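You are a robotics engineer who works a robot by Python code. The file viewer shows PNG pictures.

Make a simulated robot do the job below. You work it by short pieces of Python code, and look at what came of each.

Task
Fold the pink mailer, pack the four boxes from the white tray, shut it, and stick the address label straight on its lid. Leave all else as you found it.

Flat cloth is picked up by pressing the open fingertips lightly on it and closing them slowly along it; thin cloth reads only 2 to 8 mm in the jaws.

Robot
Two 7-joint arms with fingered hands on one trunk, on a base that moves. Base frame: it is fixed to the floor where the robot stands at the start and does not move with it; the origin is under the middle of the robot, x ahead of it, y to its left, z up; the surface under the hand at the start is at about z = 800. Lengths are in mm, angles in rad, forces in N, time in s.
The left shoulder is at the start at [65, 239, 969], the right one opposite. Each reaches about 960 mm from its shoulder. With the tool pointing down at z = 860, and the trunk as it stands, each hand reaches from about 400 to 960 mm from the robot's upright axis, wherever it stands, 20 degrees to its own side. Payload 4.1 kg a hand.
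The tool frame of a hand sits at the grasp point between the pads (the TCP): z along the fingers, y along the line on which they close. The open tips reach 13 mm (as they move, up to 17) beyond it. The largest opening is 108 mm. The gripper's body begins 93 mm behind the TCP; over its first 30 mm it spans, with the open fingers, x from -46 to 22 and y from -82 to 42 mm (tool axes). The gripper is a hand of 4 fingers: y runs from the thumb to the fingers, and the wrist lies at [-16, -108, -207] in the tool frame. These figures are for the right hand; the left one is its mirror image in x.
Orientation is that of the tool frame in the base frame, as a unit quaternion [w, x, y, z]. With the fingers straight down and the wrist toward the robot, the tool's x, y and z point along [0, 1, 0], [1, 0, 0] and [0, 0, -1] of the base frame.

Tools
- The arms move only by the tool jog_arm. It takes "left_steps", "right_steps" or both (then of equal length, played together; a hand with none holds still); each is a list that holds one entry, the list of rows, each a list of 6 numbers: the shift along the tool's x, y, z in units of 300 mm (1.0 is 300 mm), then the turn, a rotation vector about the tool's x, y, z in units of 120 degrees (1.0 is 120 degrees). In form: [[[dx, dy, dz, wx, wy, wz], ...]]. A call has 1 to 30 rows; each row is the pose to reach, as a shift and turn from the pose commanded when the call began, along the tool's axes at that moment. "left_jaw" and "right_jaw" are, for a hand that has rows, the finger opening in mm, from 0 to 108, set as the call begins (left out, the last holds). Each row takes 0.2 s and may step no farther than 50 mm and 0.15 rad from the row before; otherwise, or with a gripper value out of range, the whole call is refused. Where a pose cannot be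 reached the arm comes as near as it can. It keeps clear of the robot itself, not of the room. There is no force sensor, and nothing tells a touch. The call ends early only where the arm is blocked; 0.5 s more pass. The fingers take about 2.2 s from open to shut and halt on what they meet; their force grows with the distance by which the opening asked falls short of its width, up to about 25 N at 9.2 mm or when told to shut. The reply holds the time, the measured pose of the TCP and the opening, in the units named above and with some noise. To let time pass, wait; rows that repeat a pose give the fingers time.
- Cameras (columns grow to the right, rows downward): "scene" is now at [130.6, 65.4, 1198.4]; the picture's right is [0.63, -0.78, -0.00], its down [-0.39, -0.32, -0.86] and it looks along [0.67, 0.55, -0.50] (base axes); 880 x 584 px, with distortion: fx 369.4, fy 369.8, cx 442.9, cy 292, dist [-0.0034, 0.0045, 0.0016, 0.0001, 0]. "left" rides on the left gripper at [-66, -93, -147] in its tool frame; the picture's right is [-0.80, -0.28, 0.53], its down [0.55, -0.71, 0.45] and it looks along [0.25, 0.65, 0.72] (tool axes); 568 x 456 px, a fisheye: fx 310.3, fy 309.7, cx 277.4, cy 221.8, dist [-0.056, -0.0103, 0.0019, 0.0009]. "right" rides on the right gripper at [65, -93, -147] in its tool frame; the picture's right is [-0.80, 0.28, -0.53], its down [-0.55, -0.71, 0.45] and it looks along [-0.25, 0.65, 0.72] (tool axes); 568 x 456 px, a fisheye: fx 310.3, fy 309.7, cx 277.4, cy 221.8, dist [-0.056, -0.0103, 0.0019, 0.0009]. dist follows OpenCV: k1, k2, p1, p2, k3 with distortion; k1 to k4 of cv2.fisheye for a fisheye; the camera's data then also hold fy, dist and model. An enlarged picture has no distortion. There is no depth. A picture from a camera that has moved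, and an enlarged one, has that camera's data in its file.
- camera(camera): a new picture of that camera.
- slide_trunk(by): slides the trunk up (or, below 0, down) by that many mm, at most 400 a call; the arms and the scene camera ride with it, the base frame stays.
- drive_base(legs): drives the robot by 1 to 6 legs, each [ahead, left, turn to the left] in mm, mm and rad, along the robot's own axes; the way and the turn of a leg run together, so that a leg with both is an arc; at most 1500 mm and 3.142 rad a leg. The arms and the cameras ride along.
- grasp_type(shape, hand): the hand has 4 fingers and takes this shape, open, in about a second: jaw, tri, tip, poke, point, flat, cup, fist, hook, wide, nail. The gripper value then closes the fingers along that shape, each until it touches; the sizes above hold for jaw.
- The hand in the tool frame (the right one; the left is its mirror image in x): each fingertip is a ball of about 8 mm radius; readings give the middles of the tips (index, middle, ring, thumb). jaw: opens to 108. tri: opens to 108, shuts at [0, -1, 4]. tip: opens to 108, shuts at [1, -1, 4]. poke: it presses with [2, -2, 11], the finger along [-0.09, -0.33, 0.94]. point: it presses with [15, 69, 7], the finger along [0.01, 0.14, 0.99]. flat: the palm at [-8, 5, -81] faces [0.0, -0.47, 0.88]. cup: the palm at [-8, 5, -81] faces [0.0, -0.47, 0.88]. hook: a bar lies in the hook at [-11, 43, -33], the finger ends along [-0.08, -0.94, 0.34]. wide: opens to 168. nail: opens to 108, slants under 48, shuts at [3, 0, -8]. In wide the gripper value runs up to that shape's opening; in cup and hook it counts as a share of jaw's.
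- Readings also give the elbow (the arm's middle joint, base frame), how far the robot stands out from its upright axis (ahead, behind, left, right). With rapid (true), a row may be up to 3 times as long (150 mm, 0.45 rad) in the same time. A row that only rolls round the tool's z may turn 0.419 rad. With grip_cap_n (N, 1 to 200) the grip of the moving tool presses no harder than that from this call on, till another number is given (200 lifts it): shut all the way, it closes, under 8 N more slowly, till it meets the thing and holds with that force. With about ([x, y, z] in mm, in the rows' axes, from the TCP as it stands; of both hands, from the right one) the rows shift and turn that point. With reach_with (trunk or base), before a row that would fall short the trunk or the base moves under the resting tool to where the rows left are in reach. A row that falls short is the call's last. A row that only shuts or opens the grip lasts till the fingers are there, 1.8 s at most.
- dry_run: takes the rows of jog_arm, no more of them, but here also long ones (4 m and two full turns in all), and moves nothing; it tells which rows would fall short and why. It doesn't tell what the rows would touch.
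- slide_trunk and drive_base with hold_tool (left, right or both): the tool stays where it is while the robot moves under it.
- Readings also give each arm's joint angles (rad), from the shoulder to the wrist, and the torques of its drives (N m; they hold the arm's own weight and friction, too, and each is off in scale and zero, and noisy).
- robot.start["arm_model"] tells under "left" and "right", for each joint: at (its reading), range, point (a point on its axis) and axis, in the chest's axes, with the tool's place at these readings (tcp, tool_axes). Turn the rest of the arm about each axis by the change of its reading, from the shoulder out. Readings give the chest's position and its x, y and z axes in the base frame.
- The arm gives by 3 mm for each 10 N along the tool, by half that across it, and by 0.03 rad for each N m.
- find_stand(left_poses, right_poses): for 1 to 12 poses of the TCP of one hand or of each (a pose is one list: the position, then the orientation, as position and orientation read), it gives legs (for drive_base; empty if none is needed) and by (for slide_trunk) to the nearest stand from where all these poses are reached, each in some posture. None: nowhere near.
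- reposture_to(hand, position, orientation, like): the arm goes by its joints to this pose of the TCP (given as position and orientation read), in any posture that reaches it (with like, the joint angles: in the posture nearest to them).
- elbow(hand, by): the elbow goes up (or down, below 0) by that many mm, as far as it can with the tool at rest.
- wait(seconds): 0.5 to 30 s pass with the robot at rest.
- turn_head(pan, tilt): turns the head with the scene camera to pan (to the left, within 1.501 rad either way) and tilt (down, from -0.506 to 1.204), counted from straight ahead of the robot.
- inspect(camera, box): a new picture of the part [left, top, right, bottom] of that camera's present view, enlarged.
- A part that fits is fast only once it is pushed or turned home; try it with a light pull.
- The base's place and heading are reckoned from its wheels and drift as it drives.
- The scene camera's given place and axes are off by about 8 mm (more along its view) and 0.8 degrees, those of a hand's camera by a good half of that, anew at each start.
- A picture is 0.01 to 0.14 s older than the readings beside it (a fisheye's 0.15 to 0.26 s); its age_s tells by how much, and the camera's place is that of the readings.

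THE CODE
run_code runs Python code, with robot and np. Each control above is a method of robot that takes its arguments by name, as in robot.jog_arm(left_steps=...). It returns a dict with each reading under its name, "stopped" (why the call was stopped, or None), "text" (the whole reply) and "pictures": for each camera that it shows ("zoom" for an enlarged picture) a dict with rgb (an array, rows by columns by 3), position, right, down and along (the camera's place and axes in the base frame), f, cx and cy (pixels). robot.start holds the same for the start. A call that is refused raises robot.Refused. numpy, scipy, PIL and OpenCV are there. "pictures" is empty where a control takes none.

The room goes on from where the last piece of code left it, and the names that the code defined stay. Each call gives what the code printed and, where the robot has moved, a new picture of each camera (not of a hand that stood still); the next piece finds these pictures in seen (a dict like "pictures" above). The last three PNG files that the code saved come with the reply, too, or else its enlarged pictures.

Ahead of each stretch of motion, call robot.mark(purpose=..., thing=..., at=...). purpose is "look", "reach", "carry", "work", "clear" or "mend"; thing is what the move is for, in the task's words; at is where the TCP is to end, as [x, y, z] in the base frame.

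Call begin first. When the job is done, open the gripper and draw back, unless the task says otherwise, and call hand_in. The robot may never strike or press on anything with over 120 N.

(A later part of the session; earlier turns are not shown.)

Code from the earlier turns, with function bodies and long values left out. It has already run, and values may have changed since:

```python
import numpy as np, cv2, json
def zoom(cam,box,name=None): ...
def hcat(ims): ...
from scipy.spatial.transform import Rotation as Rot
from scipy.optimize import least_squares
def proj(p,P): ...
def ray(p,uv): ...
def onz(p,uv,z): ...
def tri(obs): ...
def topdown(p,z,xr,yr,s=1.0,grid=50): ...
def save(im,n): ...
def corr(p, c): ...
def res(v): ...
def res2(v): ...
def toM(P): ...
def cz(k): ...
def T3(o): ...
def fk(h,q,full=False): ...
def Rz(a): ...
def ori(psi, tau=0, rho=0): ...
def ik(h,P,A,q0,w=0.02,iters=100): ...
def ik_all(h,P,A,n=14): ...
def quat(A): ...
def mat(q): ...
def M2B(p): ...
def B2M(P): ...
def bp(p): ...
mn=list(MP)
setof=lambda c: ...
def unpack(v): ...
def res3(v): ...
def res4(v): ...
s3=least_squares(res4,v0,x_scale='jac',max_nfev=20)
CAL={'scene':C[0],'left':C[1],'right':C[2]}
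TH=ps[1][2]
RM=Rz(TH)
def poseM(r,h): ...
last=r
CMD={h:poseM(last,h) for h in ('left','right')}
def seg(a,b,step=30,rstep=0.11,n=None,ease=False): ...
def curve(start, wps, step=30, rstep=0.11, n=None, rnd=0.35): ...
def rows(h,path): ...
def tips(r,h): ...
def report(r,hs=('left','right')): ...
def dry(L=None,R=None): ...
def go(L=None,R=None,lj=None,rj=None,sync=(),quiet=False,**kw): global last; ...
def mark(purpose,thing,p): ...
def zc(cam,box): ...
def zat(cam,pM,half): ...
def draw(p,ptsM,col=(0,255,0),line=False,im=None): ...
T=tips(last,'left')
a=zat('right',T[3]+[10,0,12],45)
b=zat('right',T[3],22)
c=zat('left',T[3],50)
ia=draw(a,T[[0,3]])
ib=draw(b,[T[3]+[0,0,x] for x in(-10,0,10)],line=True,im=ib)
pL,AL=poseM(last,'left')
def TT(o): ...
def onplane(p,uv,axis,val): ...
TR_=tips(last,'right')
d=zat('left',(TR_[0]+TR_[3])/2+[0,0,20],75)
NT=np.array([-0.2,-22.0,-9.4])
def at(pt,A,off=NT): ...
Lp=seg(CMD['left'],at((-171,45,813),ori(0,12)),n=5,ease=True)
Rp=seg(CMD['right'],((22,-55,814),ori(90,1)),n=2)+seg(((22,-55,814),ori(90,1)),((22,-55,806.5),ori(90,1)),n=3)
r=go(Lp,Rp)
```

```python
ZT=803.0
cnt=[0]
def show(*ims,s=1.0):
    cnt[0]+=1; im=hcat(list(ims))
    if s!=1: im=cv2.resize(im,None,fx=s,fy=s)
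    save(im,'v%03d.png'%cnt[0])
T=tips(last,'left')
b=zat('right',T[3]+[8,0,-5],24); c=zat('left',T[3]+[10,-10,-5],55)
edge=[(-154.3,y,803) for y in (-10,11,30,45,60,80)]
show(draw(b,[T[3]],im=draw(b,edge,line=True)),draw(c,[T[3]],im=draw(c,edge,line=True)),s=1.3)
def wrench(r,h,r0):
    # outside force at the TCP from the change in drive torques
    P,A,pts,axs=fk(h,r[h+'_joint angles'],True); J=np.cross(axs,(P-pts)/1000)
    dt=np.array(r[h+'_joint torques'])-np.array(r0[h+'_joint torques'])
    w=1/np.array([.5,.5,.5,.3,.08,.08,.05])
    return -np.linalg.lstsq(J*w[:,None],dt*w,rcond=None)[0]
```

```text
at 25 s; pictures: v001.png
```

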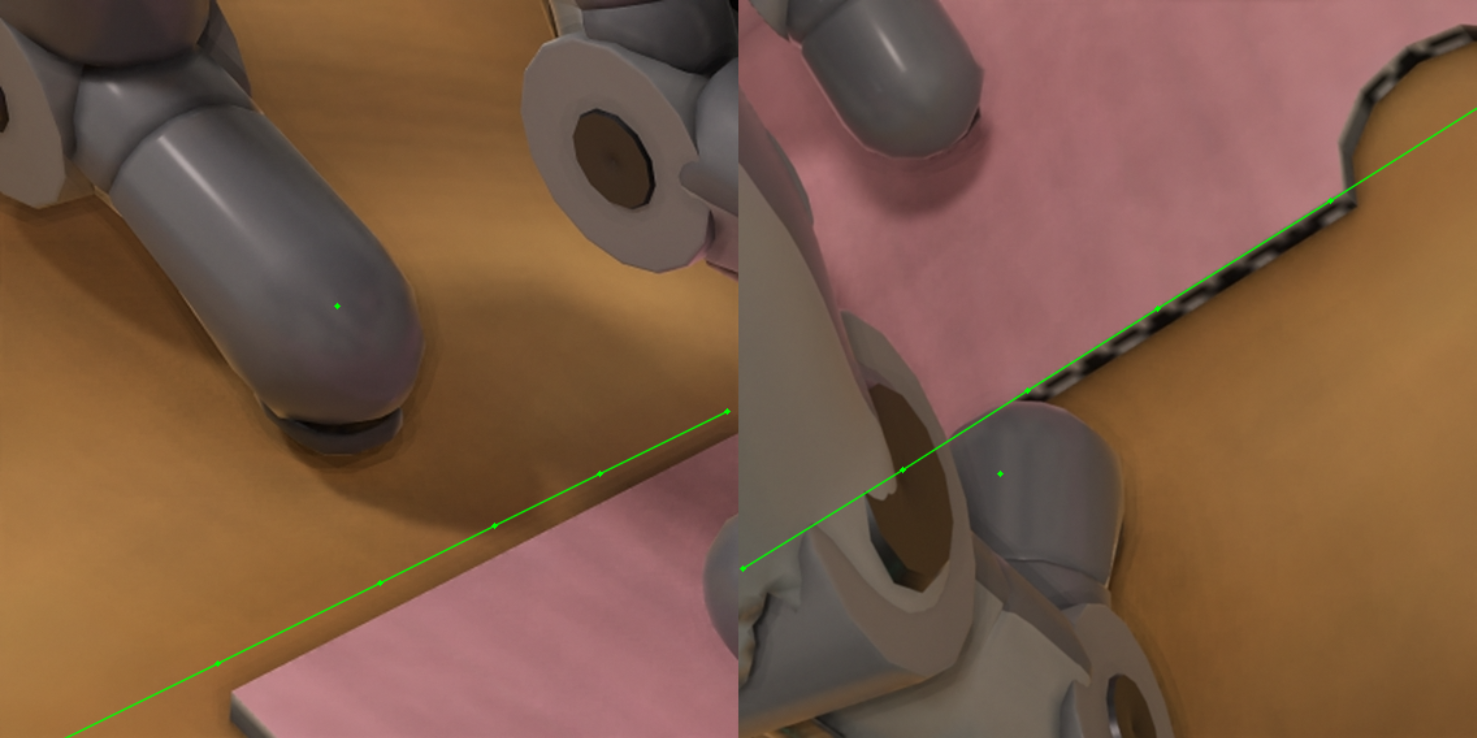

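```python
r0=last
A=ori(0,12)
Lp=[at(p,A) for p in [(-169.5,45,810),(-167,45,808),(-164,45,808),(-161,45,808),(-158.5,45,808)]]
mark('work','pink mailer front wall',Lp[-1][0])
r=go(Lp); report(r,['right']); print(wrench(r,'left',r0).round(1))
T=tips(last,'left')
b=zat('right',T[3]+[8,0,-5],24); c=zat('left',T[3]+[10,-10,-5],55)
show(draw(b,[T[3]],im=draw(b,edge,line=True)),draw(c,[T[3]],im=draw(c,edge,line=True)),s=1.3)
```

```text
time: 26.0 | left joints allow a turn about the tool's z of: [2.269, -1.047] | stopped: None
  left pos [-135.4   44.5  804.7] err [-0.4 -0.7  1.3] [-0.1 -0.1 -0.2] w 31.3 q [ 0.38  0.48 -1.28  2.15 -0.36 -1.63  1.39] tq [13.7, 3.24, 7.58, 5.25, -0.89, 0.17, 0.12]
     tips tool [[-1.7, 22.9, -7.6], [10.3, -3.7, -51.3], [26.7, -7.1, -58.8], [0.2, -24.1, -8.9]] idx [-114.6   42.8  816.9] thumb [-160.8   44.8  808.4]
time: 26.0 | left joints allow a turn about the tool's z of: [2.269, -1.047] | stopped: None
  right pos [ 22.3 -52.5 815.7] err [0.3 2.5 9.2] [-0.4 -0.3 -0.3] w 70.9 q [ 0.89  0.64 -1.02  1.62  1.45 -1.02 -0.64] tq [12.04, 8.07, 3.81, 0.84, -0.61, -0.45, -0.08]
     tips tool [[8.6, 42.8, 3.9], [-10.1, 43.9, 3.5], [-26.5, 44.0, -0.5], [-4.8, -43.5, 3.2]] idx [ 13.9  -9.6 812.2] thumb [ 26.9 -96.  812. ]
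[-3.3 -0.3  5.5]
at 26 s; pictures: scene, left, v002.png
```

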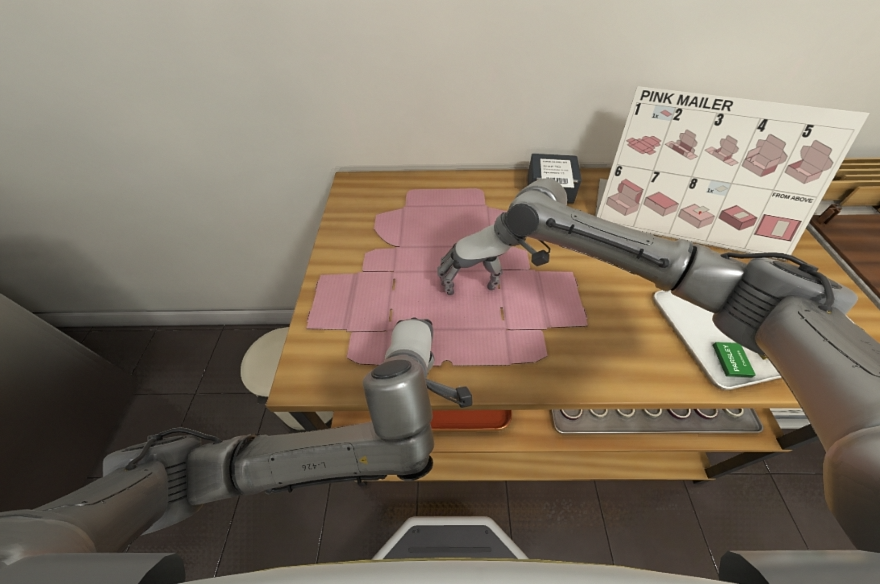

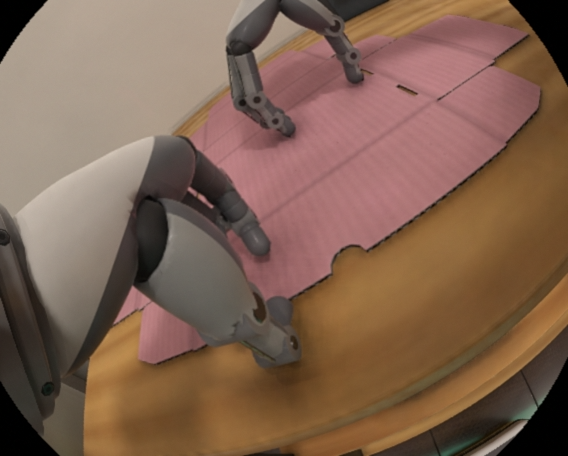

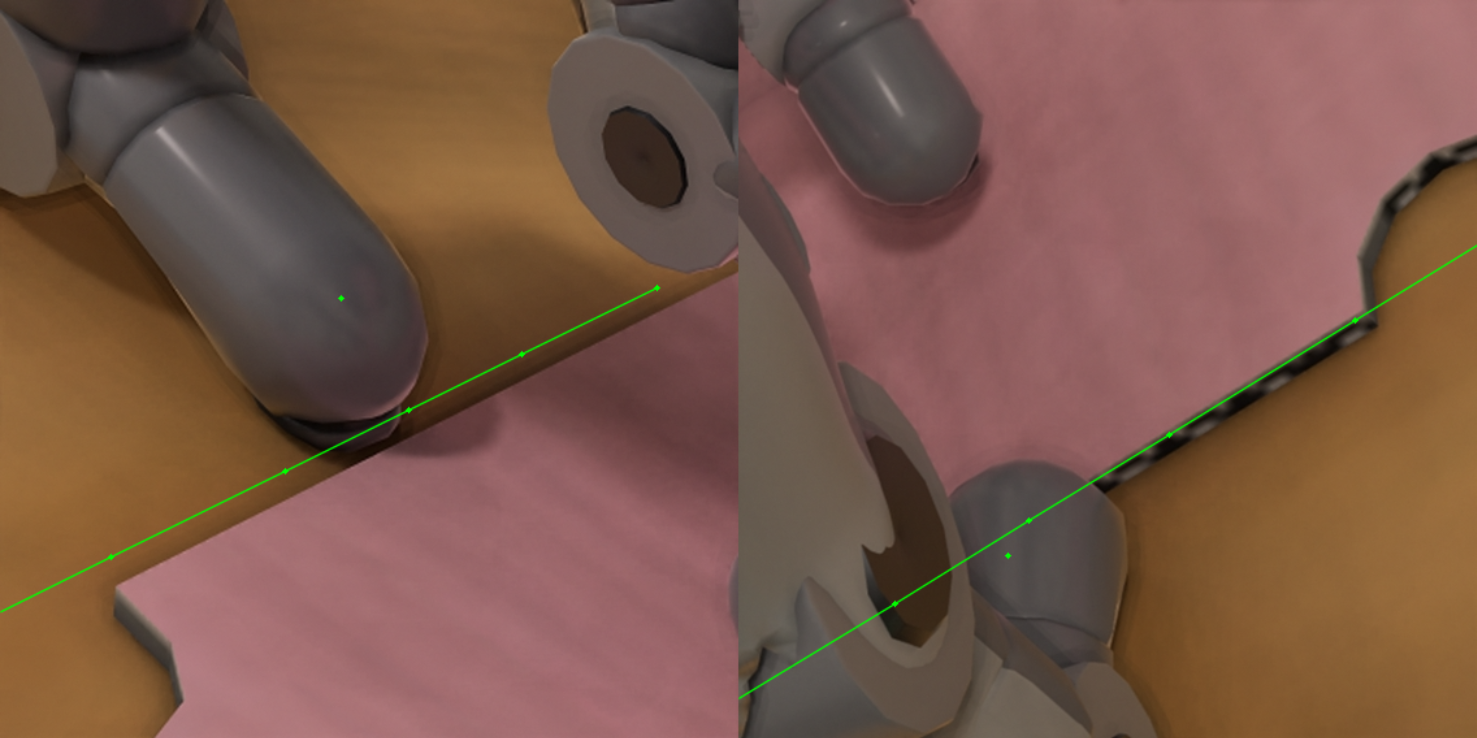

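```python
def arc_front(phi,rad,off=(-6.0,7.5),v=45,hinge=(-77.5,801.5)):
    a=np.radians(phi); return (hinge[0]-rad*np.cos(a)+off[0],v,hinge[1]+rad*np.sin(a)+off[1])
Lp=[at(p,A) for p in [(-156.5,45,808.3),(-154.5,45,808.6)]]
r=go(Lp); print(wrench(r,'left',r0).round(1))
T=tips(last,'left')
b=zat('right',T[3]+[8,0,-5],24); c=zat('left',T[3]+[10,-10,-5],55)
show(draw(b,[T[3]],im=draw(b,edge,line=True)),draw(c,[T[3]],im=draw(c,edge,line=True)),s=1.3)
```

```text
time: 26.8 | left joints allow a turn about the tool's z of: [2.269, -1.047] | stopped: None
  left pos [-131.9   44.   805.8] err [-0.9 -1.2  1.8] [-0.2  0.  -0.2] w 33.1 q [ 0.39  0.48 -1.28  2.15 -0.35 -1.62  1.38] tq [14.58, 4.05, 9.58, 5.43, -1.55, 0.01, 0.18]
     tips tool [[-1.7, 22.9, -7.6], [10.3, -3.7, -51.3], [26.7, -7.1, -58.8], [0.6, -25.9, -8.5]] idx [-111.1   42.3  818. ] thumb [-159.    44.7  808.7]
[-5.4 -1.4  3.6]
at 27 s; pictures: scene, left, v003.png
```

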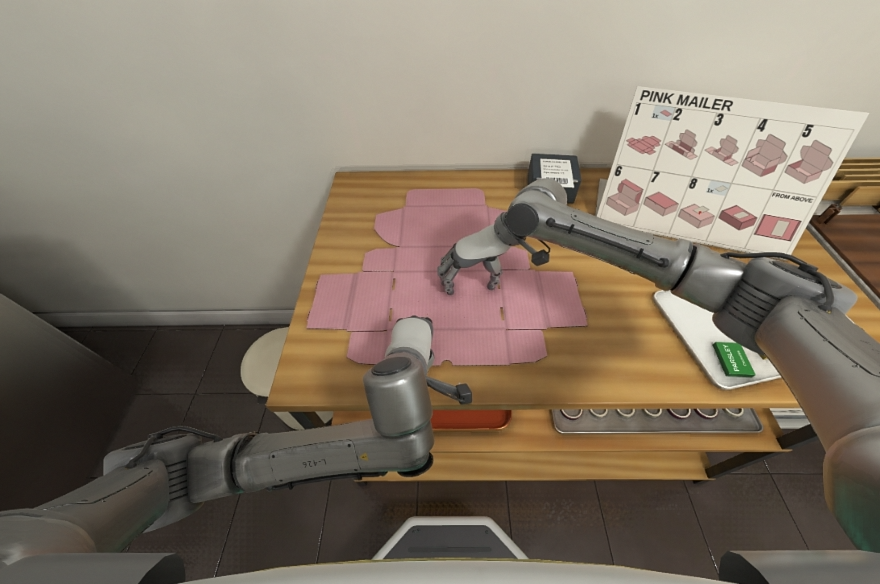

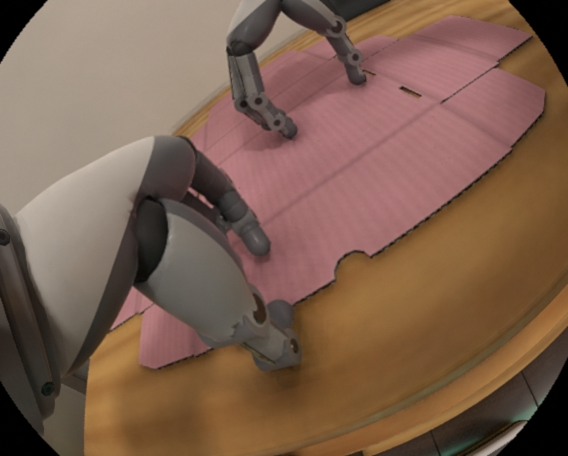

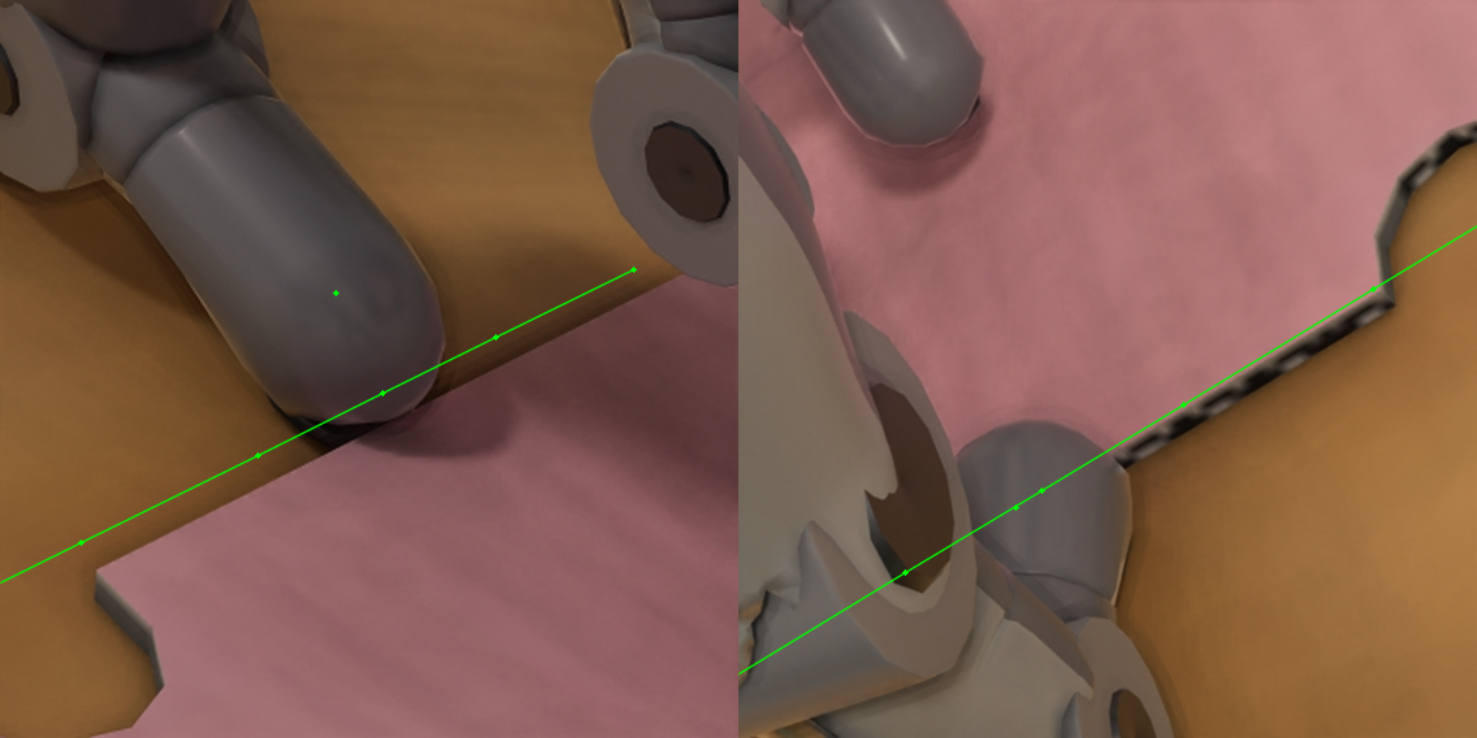

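```python
Lp=[at(arc_front(ph,71.5,off=(-5,7.3)),A) for ph in (2,5,10,16,23,30)]
mark('work','pink mailer front wall',Lp[-1][0])
r=go(Lp); print(wrench(r,'left',r0).round(1))
T=tips(last,'left')
b=zat('right',T[3]+[8,0,-5],35); c=zat('left',T[3]+[10,-10,-5],65)
show(draw(b,[T[3]]),draw(c,[T[3]]),s=1.3)
```

```text
time: 28.5 | left joints allow a turn about the tool's z of: [2.094, -0.873] | stopped: None
  left pos [-121.9   44.4  838. ] err [-1.  -0.8 -1.9] [-0.1 -0.2 -0.2] w 31.0 q [ 0.43  0.47 -1.24  2.21 -0.3  -1.7   1.34] tq [16.28, 2.26, 8.36, 6.85, -1.39, 0.29, 0.32]
     tips tool [[-1.7, 22.9, -7.6], [10.3, -3.7, -51.3], [26.7, -7.1, -58.8], [-0.1, -22.8, -8.5]] idx [-101.2   42.6  850.3] thumb [-146.    44.4  841.5]
[-2.4  0.2  1.6]
at 28 s; pictures: scene, left, v004.png
```

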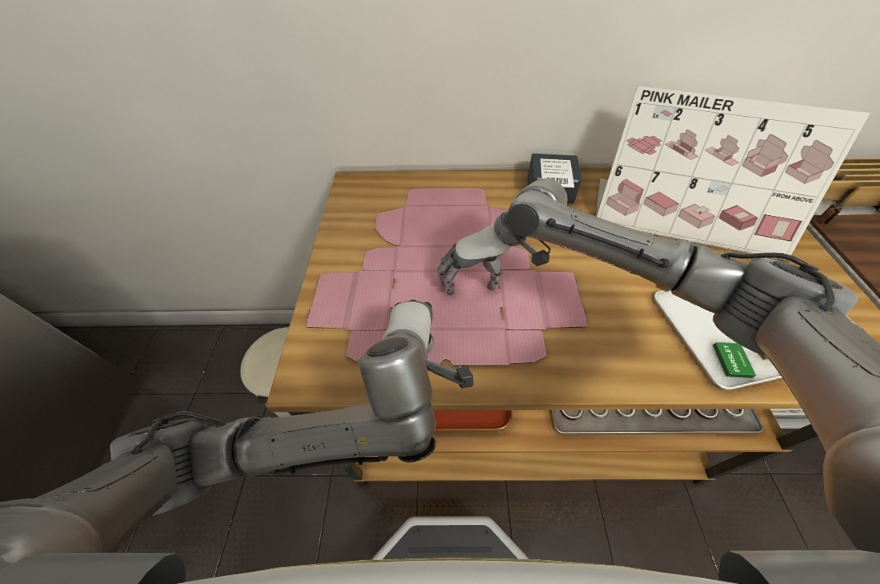

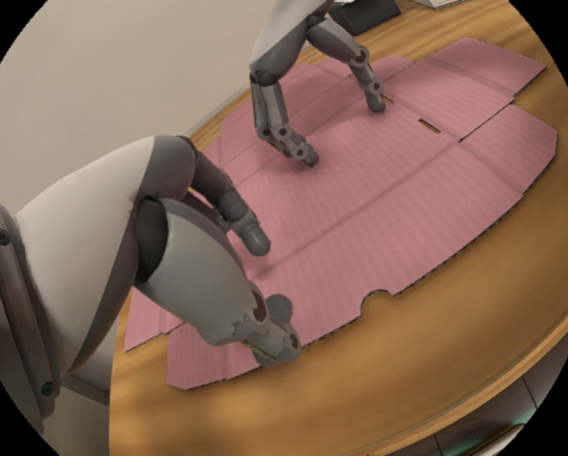

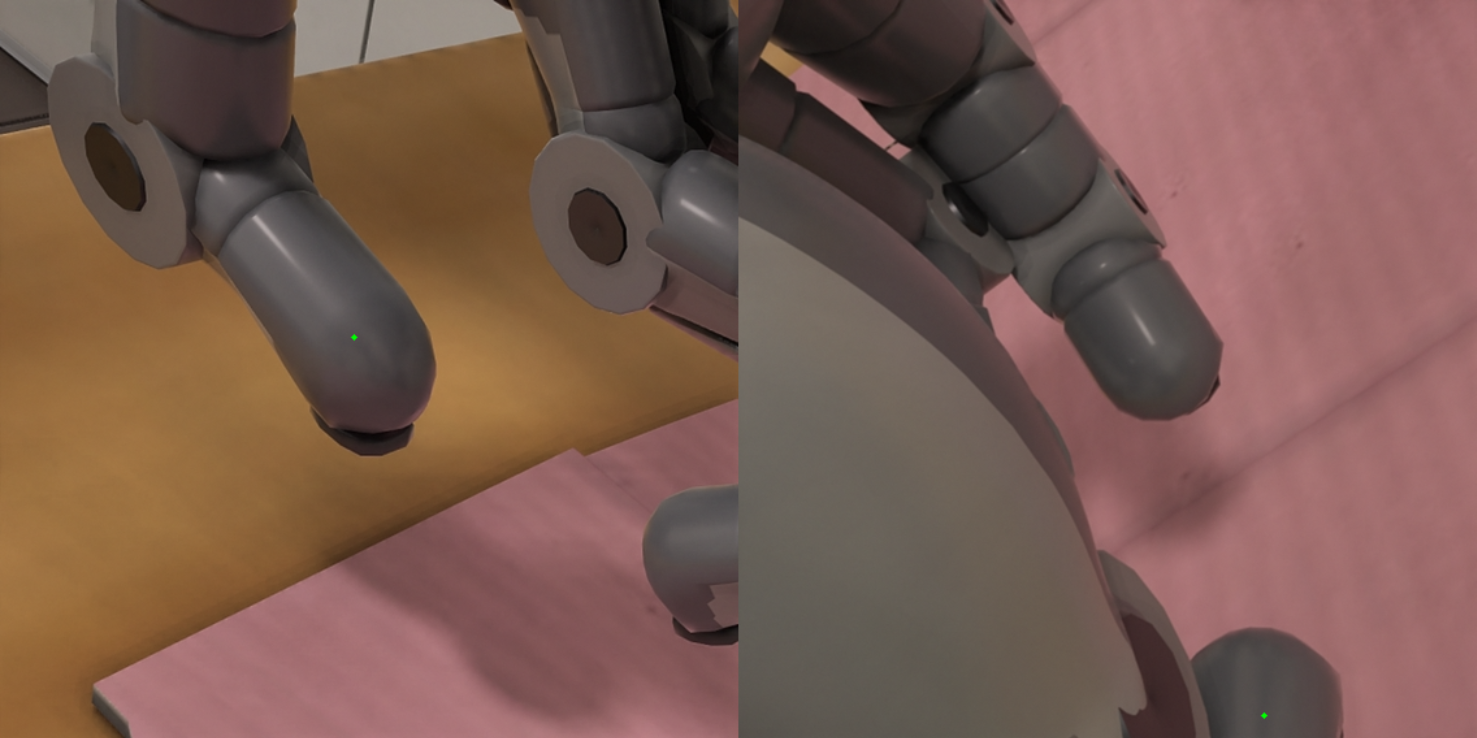

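```python
def HT(axis,pt,deg):
    R=Rot.from_rotvec(np.array(axis,float)*np.radians(deg)).as_matrix(); H=np.eye(4); H[:3,:3]=R; H[:3,3]=np.array(pt)-R@np.array(pt); return H
ST=dict(du=0,dv=0,yaw=0,dz=0,F=0,B=0,lid=0,tuck=0,FL=0,FR=0,BL=0,BR=0,WL=0,WR=0,oL=0,oR=0,sL=0,sR=0,iL=0,iR=0)
HZ=801.5
def panels(st):
    G=HT([0,0,1],[0,0,0],st['yaw']); G[:3,3]+=[st['du'],st['dv'],st['dz']]
    P={}
    P['base']=(G,[(-77.5,-119.5),(77.5,-119.5),(77.5,119.5),(-77.5,119.5)])
    F=G@HT([0,1,0],[-77.5,0,HZ],st['F']); B=G@HT([0,-1,0],[77.5,0,HZ],st['B']); L=B@HT([0,-1,0],[156,0,HZ],st['lid']); K=L@HT([0,-1,0],[303,0,HZ],st['tuck'])
    P['F']=(F,[(-77.5,-117.8),(-154.3,-117.8),(-154.3,-11.3),(-143,0),(-154.3,11.3),(-154.3,117.8),(-77.5,117.8)])
    P['B']=(B,[(77.5,-117.8),(154,-117.8),(154,117.8),(77.5,117.8)])
    P['lid']=(L,[(156,-110.5),(302,-110.5),(302,110.5),(156,110.5)])
    P['tuck']=(K,[(303,-104.5),(360,-104.5),(371,-99),(375,-88),(375,88),(371,99),(360,104.5),(303,104.5)])
    for s,n in ((1,'L'),(-1,'R')):
        m=lambda q:[(a,s*b) for a,b in q]
        P['F'+n]=(F@HT([s,0,0],[0,s*117.8,HZ],st['F'+n]),m([(-79.5,117.8),(-79.5,186),(-83,189.8),(-136.4,189.8),(-148.6,164.8),(-152,117.8)]))
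        P['B'+n]=(B@HT([s,0,0],[0,s*117.8,HZ],st['B'+n]),m([(79.5,117.8),(79.5,186),(83,189.8),(136.4,189.8),(148.6,164.8),(152,117.8)]))
        P['W'+n]=(L@HT([s,0,0],[0,s*110.5,HZ],st['W'+n]),m([(157,110.5),(161,124),(173,143),(193,162),(220.4,178.1),(273.3,178.2),(299,110.5)]))
        o=G@HT([s,0,0],[0,s*119.5,HZ],st['o'+n]); t=o@HT([s,0,0],[0,s*199.4,HZ],st['s'+n]); i=t@HT([s,0,0],[0,s*206,HZ],st['i'+n])
        P['o'+n]=(o,m([(-77.6,119.5),(-77.6,199.4),(77.6,199.4),(77.6,119.5)]))
        P['s'+n]=(t,m([(-74,199.4),(-74,206),(74,206),(74,199.4)]))
        P['i'+n]=(i,m([(-74,206),(-70.7,281.5),(70.7,281.5),(74,206)]))
    return P
def ppt(st,name,u,v,z=803.0): return (panels(st)[name][0]@[u,v,z,1])[:3]
def wire(p,st=None,im=None,only=None,z=803.0,col=(0,255,0)):
    st=st or ST; im=p['rgb'].copy() if im is None else im
    for n,(H,q) in panels(st).items():
        if only and n not in only: continue
        q=np.array(q+[q[0]],float); q=np.vstack([np.linspace(a,b,6) for a,b in zip(q[:-1],q[1:])])
        X=(np.c_[q,np.full(len(q),z),np.ones(len(q))]@H.T)[:,:3]
        W=np.array([M2B(x) for x in X]); ok=(W-p['position'])@p['along']>20
        uv=proj(p,W)
        for i in range(len(uv)-1):
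            if ok[i] and ok[i+1] and np.abs(uv[i:i+2]).max()<5000: cv2.line(im,tuple(np.round(uv[i]*16).astype(int).tolist()),tuple(np.round(uv[i+1]*16).astype(int).tolist()),col,1,cv2.LINE_AA,4)
    return im
a=zc('scene',[295,180,600,380]); b=zc('left',[300,100,568,330]); c=zc('right',[0,30,280,300])
show(wire(a),s=1.5); show(wire(b),wire(c),s=1.4)
```

```text
at 28 s; pictures: v005.png, v006.png
```

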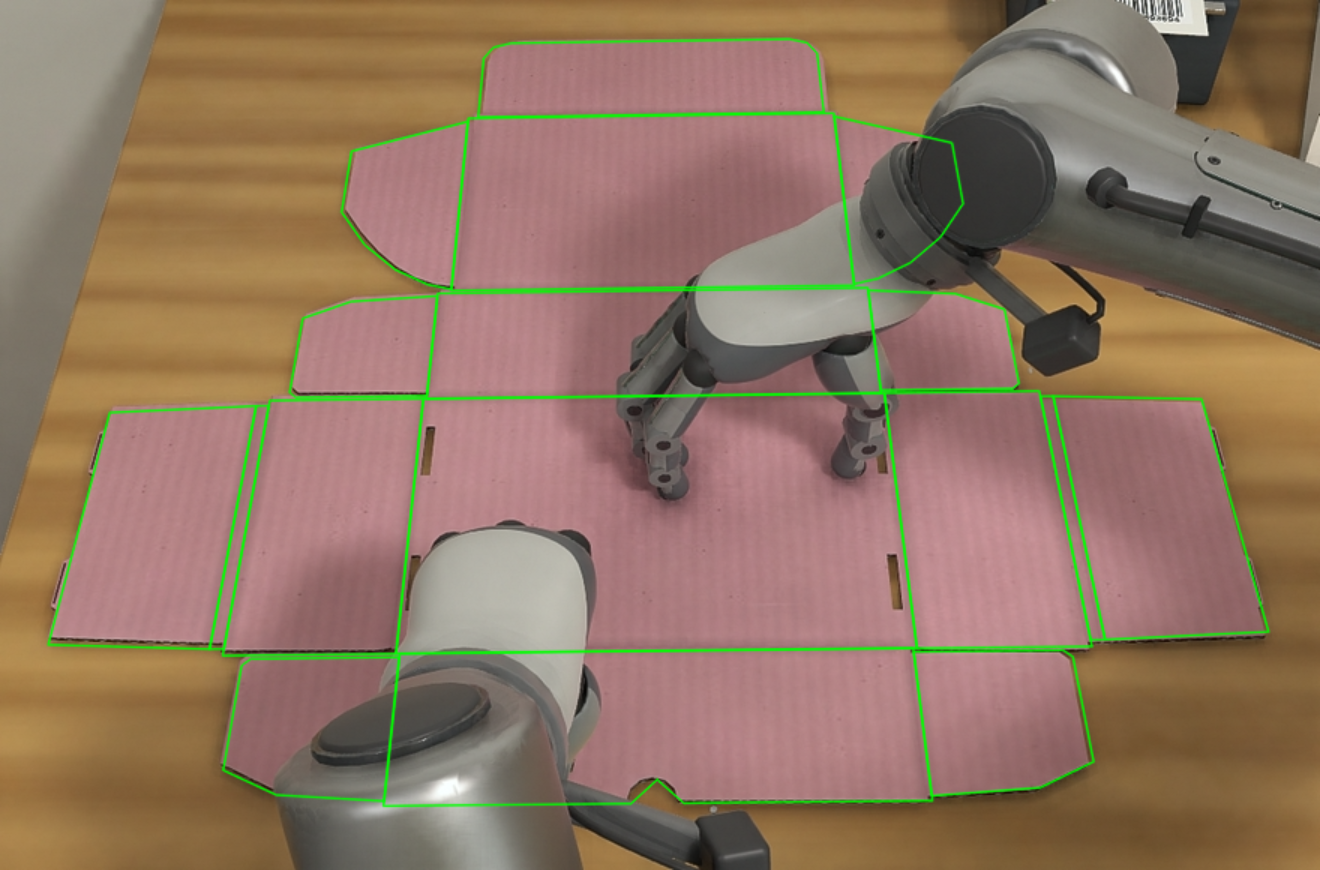

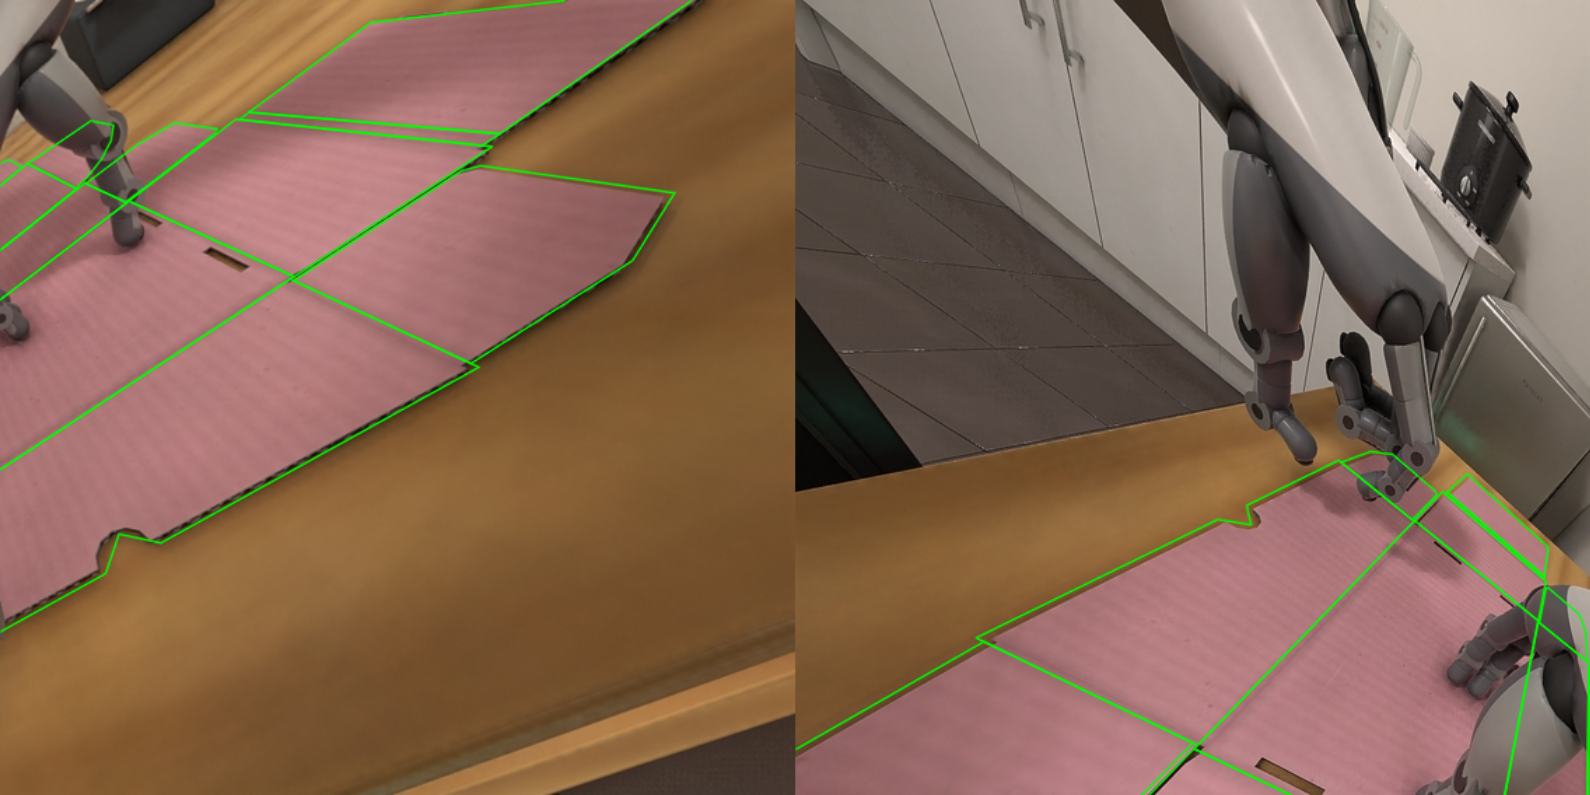

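```python
def res5(v): return np.r_[res4(v),(v[72]-803.6)/0.3]
s3=least_squares(res5,s3.x,x_scale='jac',max_nfev=15)
C,Nz,zt,ps,mp,fr=unpack(s3.x)
print(zt,ps,dict(zip(mn,mp.round(1).tolist()))); print(C.round(4))
CAL={'scene':C[0],'left':C[1],'right':C[2]}
R0=Rz(ps[0][2])[:2,:2]; FR=np.c_[(fr[:,:2]-ps[0][:2])@R0,fr[:,2]]
print('blank in M',toM(ps[1][:2]),np.degrees(ps[1][2]-TH))
SC=mp[0,1]/281.5
_pan=panels
def panels(st):
    P=_pan(st); G=P['base'][0]; S=np.diag([SC,SC,1,1.]); Gi=np.linalg.inv(G); Si=np.linalg.inv(S); out={}
    for n,(H,q) in P.items():
        K=Gi@H; K=K.copy(); K[:3,3]=K[:3,3]+(np.eye(3)-K[:3,:3])@np.array([0,0,802.0-HZ])
        k0=K[:3,3]-(np.eye(3)-K[:3,:3])@np.array([0,0,802.0]); K[:3,3]=k0*SC+(np.eye(3)-K[:3,:3])@np.array([0,0,802.0])
        out[n]=(G@K,[(a*SC,b*SC) for a,b in q])
    return out
TJ=np.array([4.8,-43.5,3.2])
A=ori(0,8)
Lp=curve(CMD['left'],[at((-172,0,832),A,TJ),at((-169,-42,814),A,TJ)],n=8)
dry(Lp)
mark('mend','pink mailer front wall',Lp[-1][0])
r=go(Lp,lj=66); r0=last
T=tips(last,'left')
a=zc('scene',[295,180,600,380]); b=zat('right',T[3]+[8,0,0],40); c=zat('left',T[3]+[10,-10,-5],65)
st=dict(ST,du=1.5,yaw=-0.5)
show(wire(a,st,z=803.6),s=1.5); show(draw(b,[T[3]],im=wire(b,st,z=803.6)),draw(c,[T[3]],im=wire(c,st,z=803.6)),s=1.3)
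```

```text
803.5101604426686 [[5.33348903e+02 4.90144722e+02 4.34100546e-01]
 [5.32039425e+02 4.88769489e+02 4.31177181e-01]] {'A': [70.8, 280.9], 'B': [-70.3, 280.7], 'C': [-136.1, 189.3], 'D': [-148.3, 164.4], 'E': [40.5, 114.1], 'F': [-40.5, 114.0], 'G': [77.6, 199.0], 'H': [-77.3, 199.0], 'N': [-154.0, 117.6], 'notch': [-154.0, 11.3], 'O': [272.7, 177.8], 'P': [219.9, 177.7]}
[[ 7.2800e-01  2.2559e+00 -6.9964e+00 -8.0000e-03 -1.0300e-02  1.2300e-02]
 [ 1.4400e-01  7.0260e-01  5.7530e-01 -1.1000e-03  1.1500e-02  6.4000e-03]
 [ 5.8037e+00  2.5380e-01 -6.9113e+00  1.8000e-03  1.6000e-03 -5.5000e-03]]
blank in M [-0.21625715 -0.55615789] -0.051650218895353865
every row is in reach
left fingertips at the last pose, as now bent (base frame): [[457.0, 402.0, 834.0], [423.0, 398.0, 872.0], [412.0, 412.0, 880.0], [416.0, 384.0, 828.0]]
time: 31.2 | left joints allow a turn about the tool's z of: [3.142, -0.524] | stopped: None
  left pos [-124.5  -45.8  822.1] err [ 1.8  1.  -1.1] [ 0.2 -0.3 -0. ] w 66.1 q [ 0.49  0.23 -1.27  2.01 -0.26 -1.77  1.36] tq [16.39, -1.01, 7.66, 7.54, -1.45, 0.29, 0.3]
     tips tool [[-0.5, 40.9, 1.7], [10.3, -3.7, -51.3], [26.7, -7.1, -58.8], [4.2, -40.7, 0.4]] idx [-83.8 -46.4 826.3] thumb [-164.7  -41.6  815.8]
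at 31 s; pictures: scene, left, v007.png, v008.png
```

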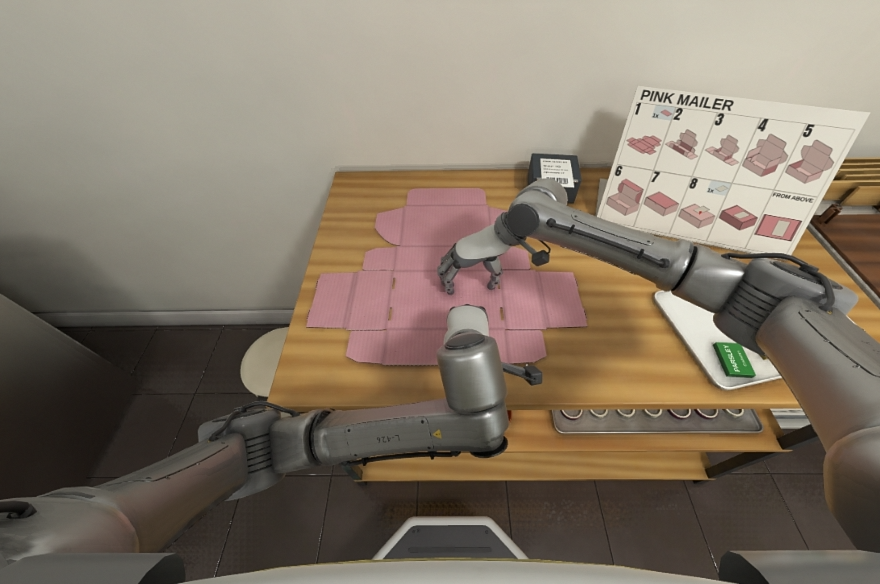

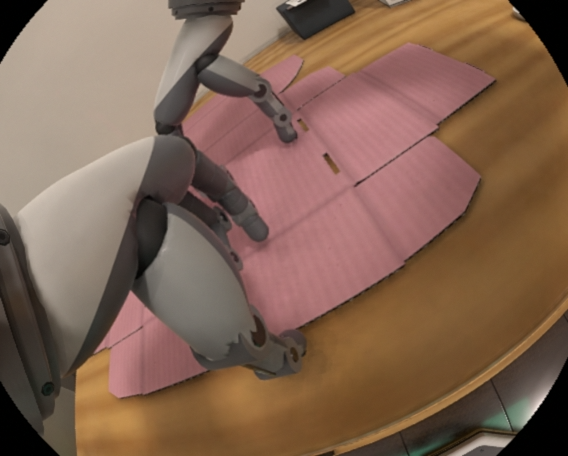

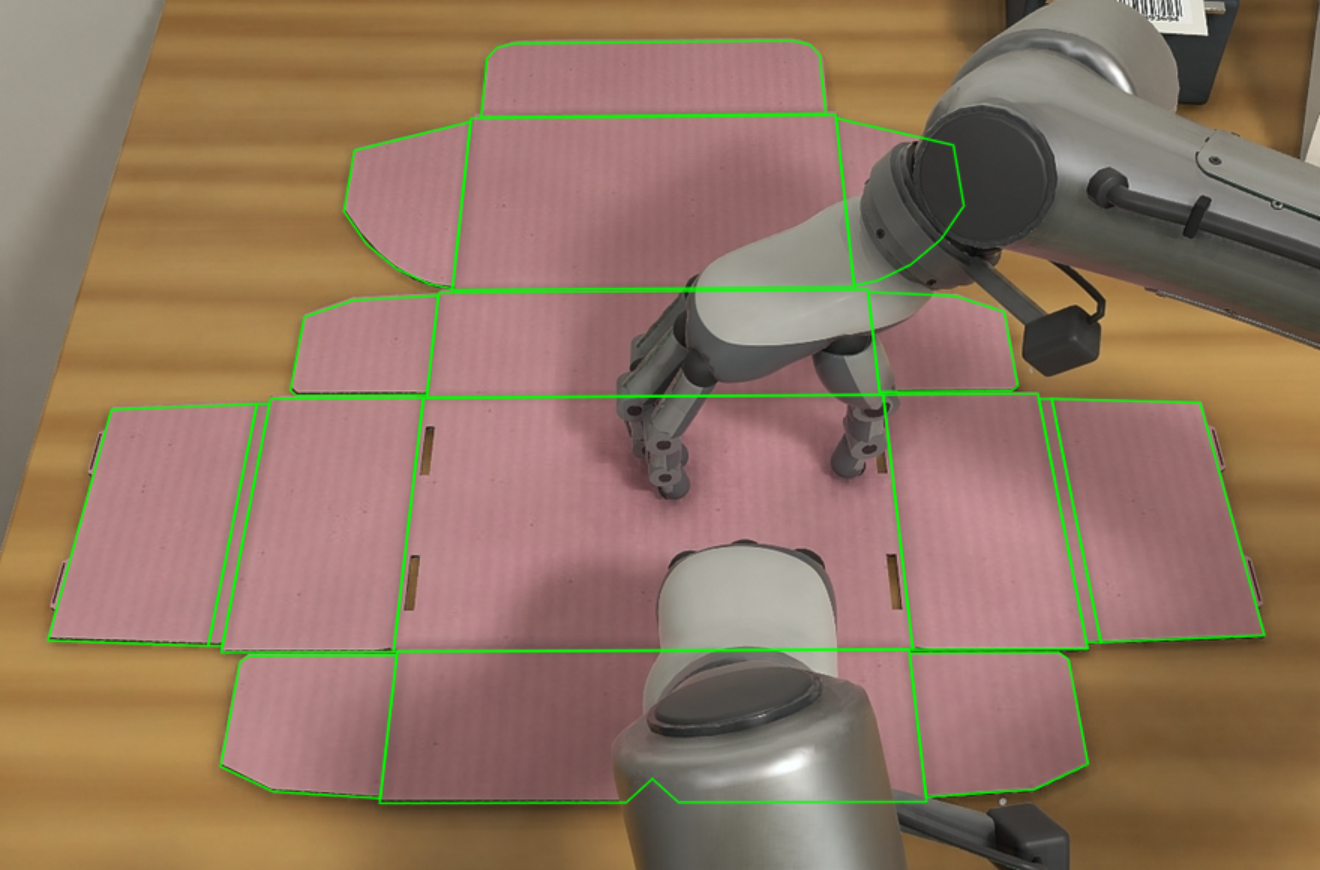

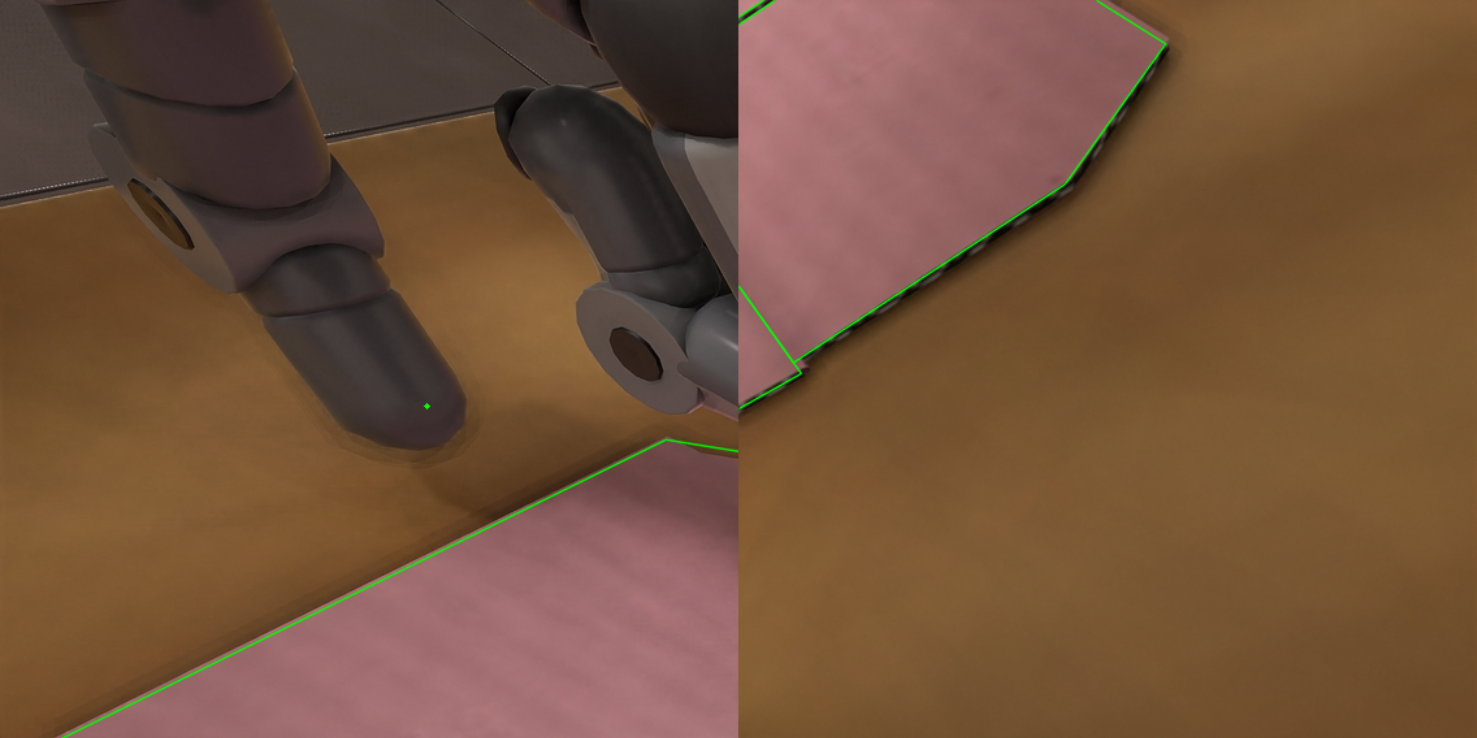

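```python
ST.update(du=1.5,yaw=-0.5,dv=-0.5); ZB=803.6
def zat(cam,pM,half):
    p=corr(robot.camera(camera=cam)['pictures'][cam],CAL[cam]); u,v=proj(p,M2B(pM))[0]; H,W=p['rgb'].shape[:2]
    hw=half*(1.5 if cam=='scene' else 1)
    u=np.clip(u,hw,W-hw); v=np.clip(v,half,H-half)
    return zc(cam,[int(u-hw),int(v-half),int(u+hw),int(v+half)])
TR_=tips(last,'right'); T=tips(last,'left')
a=zat('left',TR_[3],22); b=zat('right',TR_[0],35); c=zat('left',T[3],50)
show(draw(a,TR_),draw(b,TR_),draw(c,T),s=1.2)
d=zat('scene',(TR_[0]+TR_[3])/2+[0,0,10],35); show(draw(d,TR_),s=1.3)
print(TR_.round(1),last['right_joint torques'])
```

```text
[[ 14.8  -9.2 812.9]
 [ 33.   -7.6 813.3]
 [ 49.4  -7.6 817.4]
 [ 27.3 -95.  812.6]] [11.36, 8.84, 3.52, 1.7, -0.44, -0.85, -0.04]
at 31 s; pictures: v010.png
```

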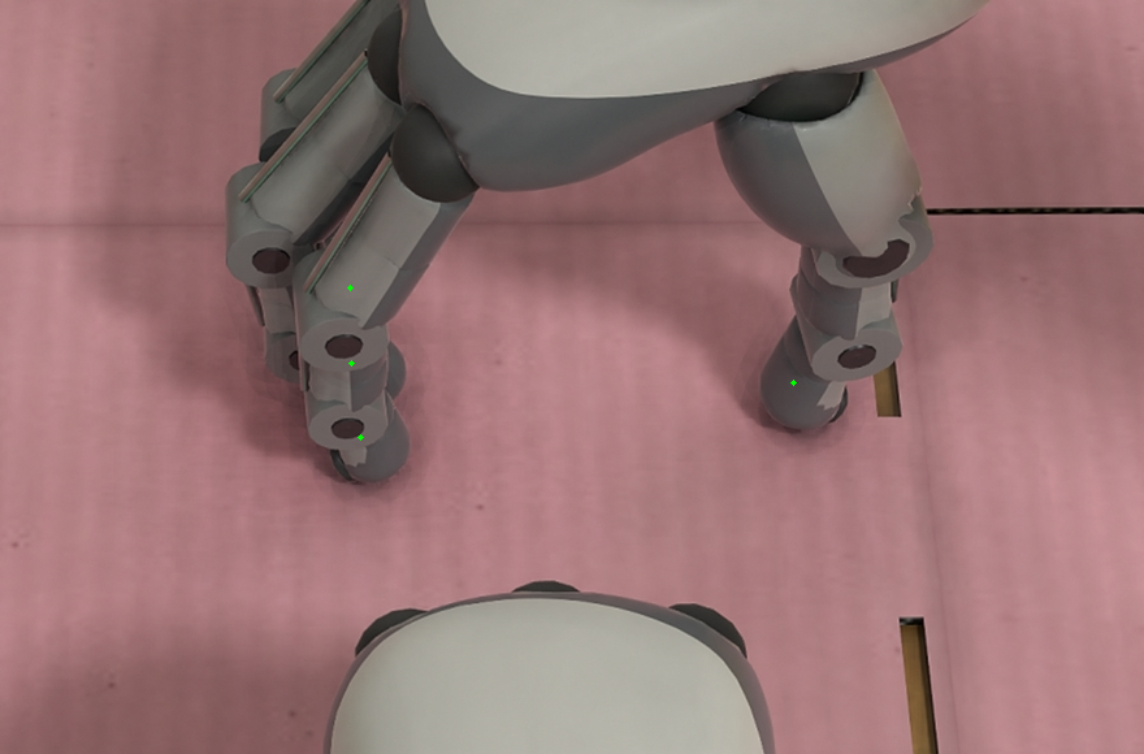

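View /workdir/runs/start0/v009.png

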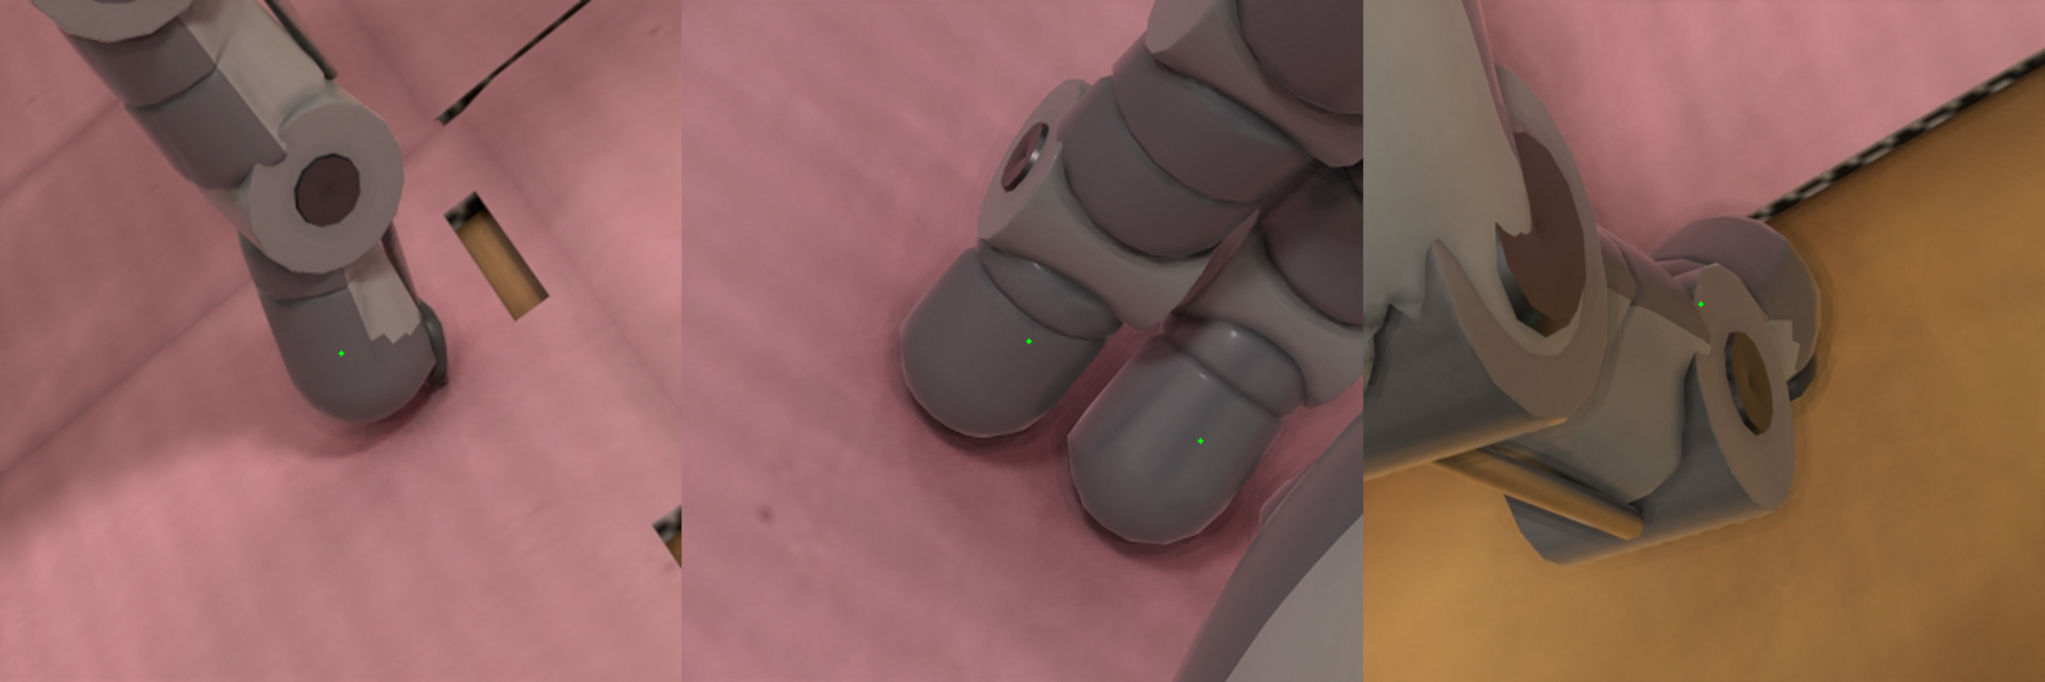

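```python
TW=np.array([6.5,-58.5,1.6])
A=ori(0,4)
Lp=seg(CMD['left'],at((-168,-42,813),A,TW),n=4,ease=True)+[at(p,A,TW) for p in [(-166,-42,810),(-163,-42,808.5),(-159,-42,808.5),(-155,-42,808.5),(-151,-42,808.5)]]
mark('work','pink mailer front wall',Lp[-1][0])
r=go(Lp,lj=104); print(wrench(r,'left',r0).round(1))
T=tips(last,'left')
b=zat('right',T[3]+[8,0,0],40); c=zat('left',T[3]+[10,-10,-5],55)
show(draw(b,[T[3]],im=wire(b,z=ZB)),draw(c,[T[3]],im=wire(c,z=ZB)),s=1.3)
```

```text
time: 33.5 | left joints allow a turn about the tool's z of: [2.967, -0.524] | stopped: None
  left pos [-93.1 -49.3 814.3] err [-0.4 -0.8  0.1] [ 0.2 -0.1 -0.1] w 105.9 q [ 0.54  0.22 -1.19  1.93 -0.13 -1.72  1.32] tq [18.97, 0.03, 9.79, 6.54, -1.56, 0.36, 0.27]
     tips tool [[-0.6, 57.5, 4.6], [10.3, -3.7, -51.3], [26.7, -7.1, -58.8], [8.3, -62.8, 1.1]] idx [-35.4 -50.  813.8] thumb [-155.7  -40.9  808.7]
[-3.7  0.1  1.6]
at 34 s; pictures: scene, left, v011.png
```

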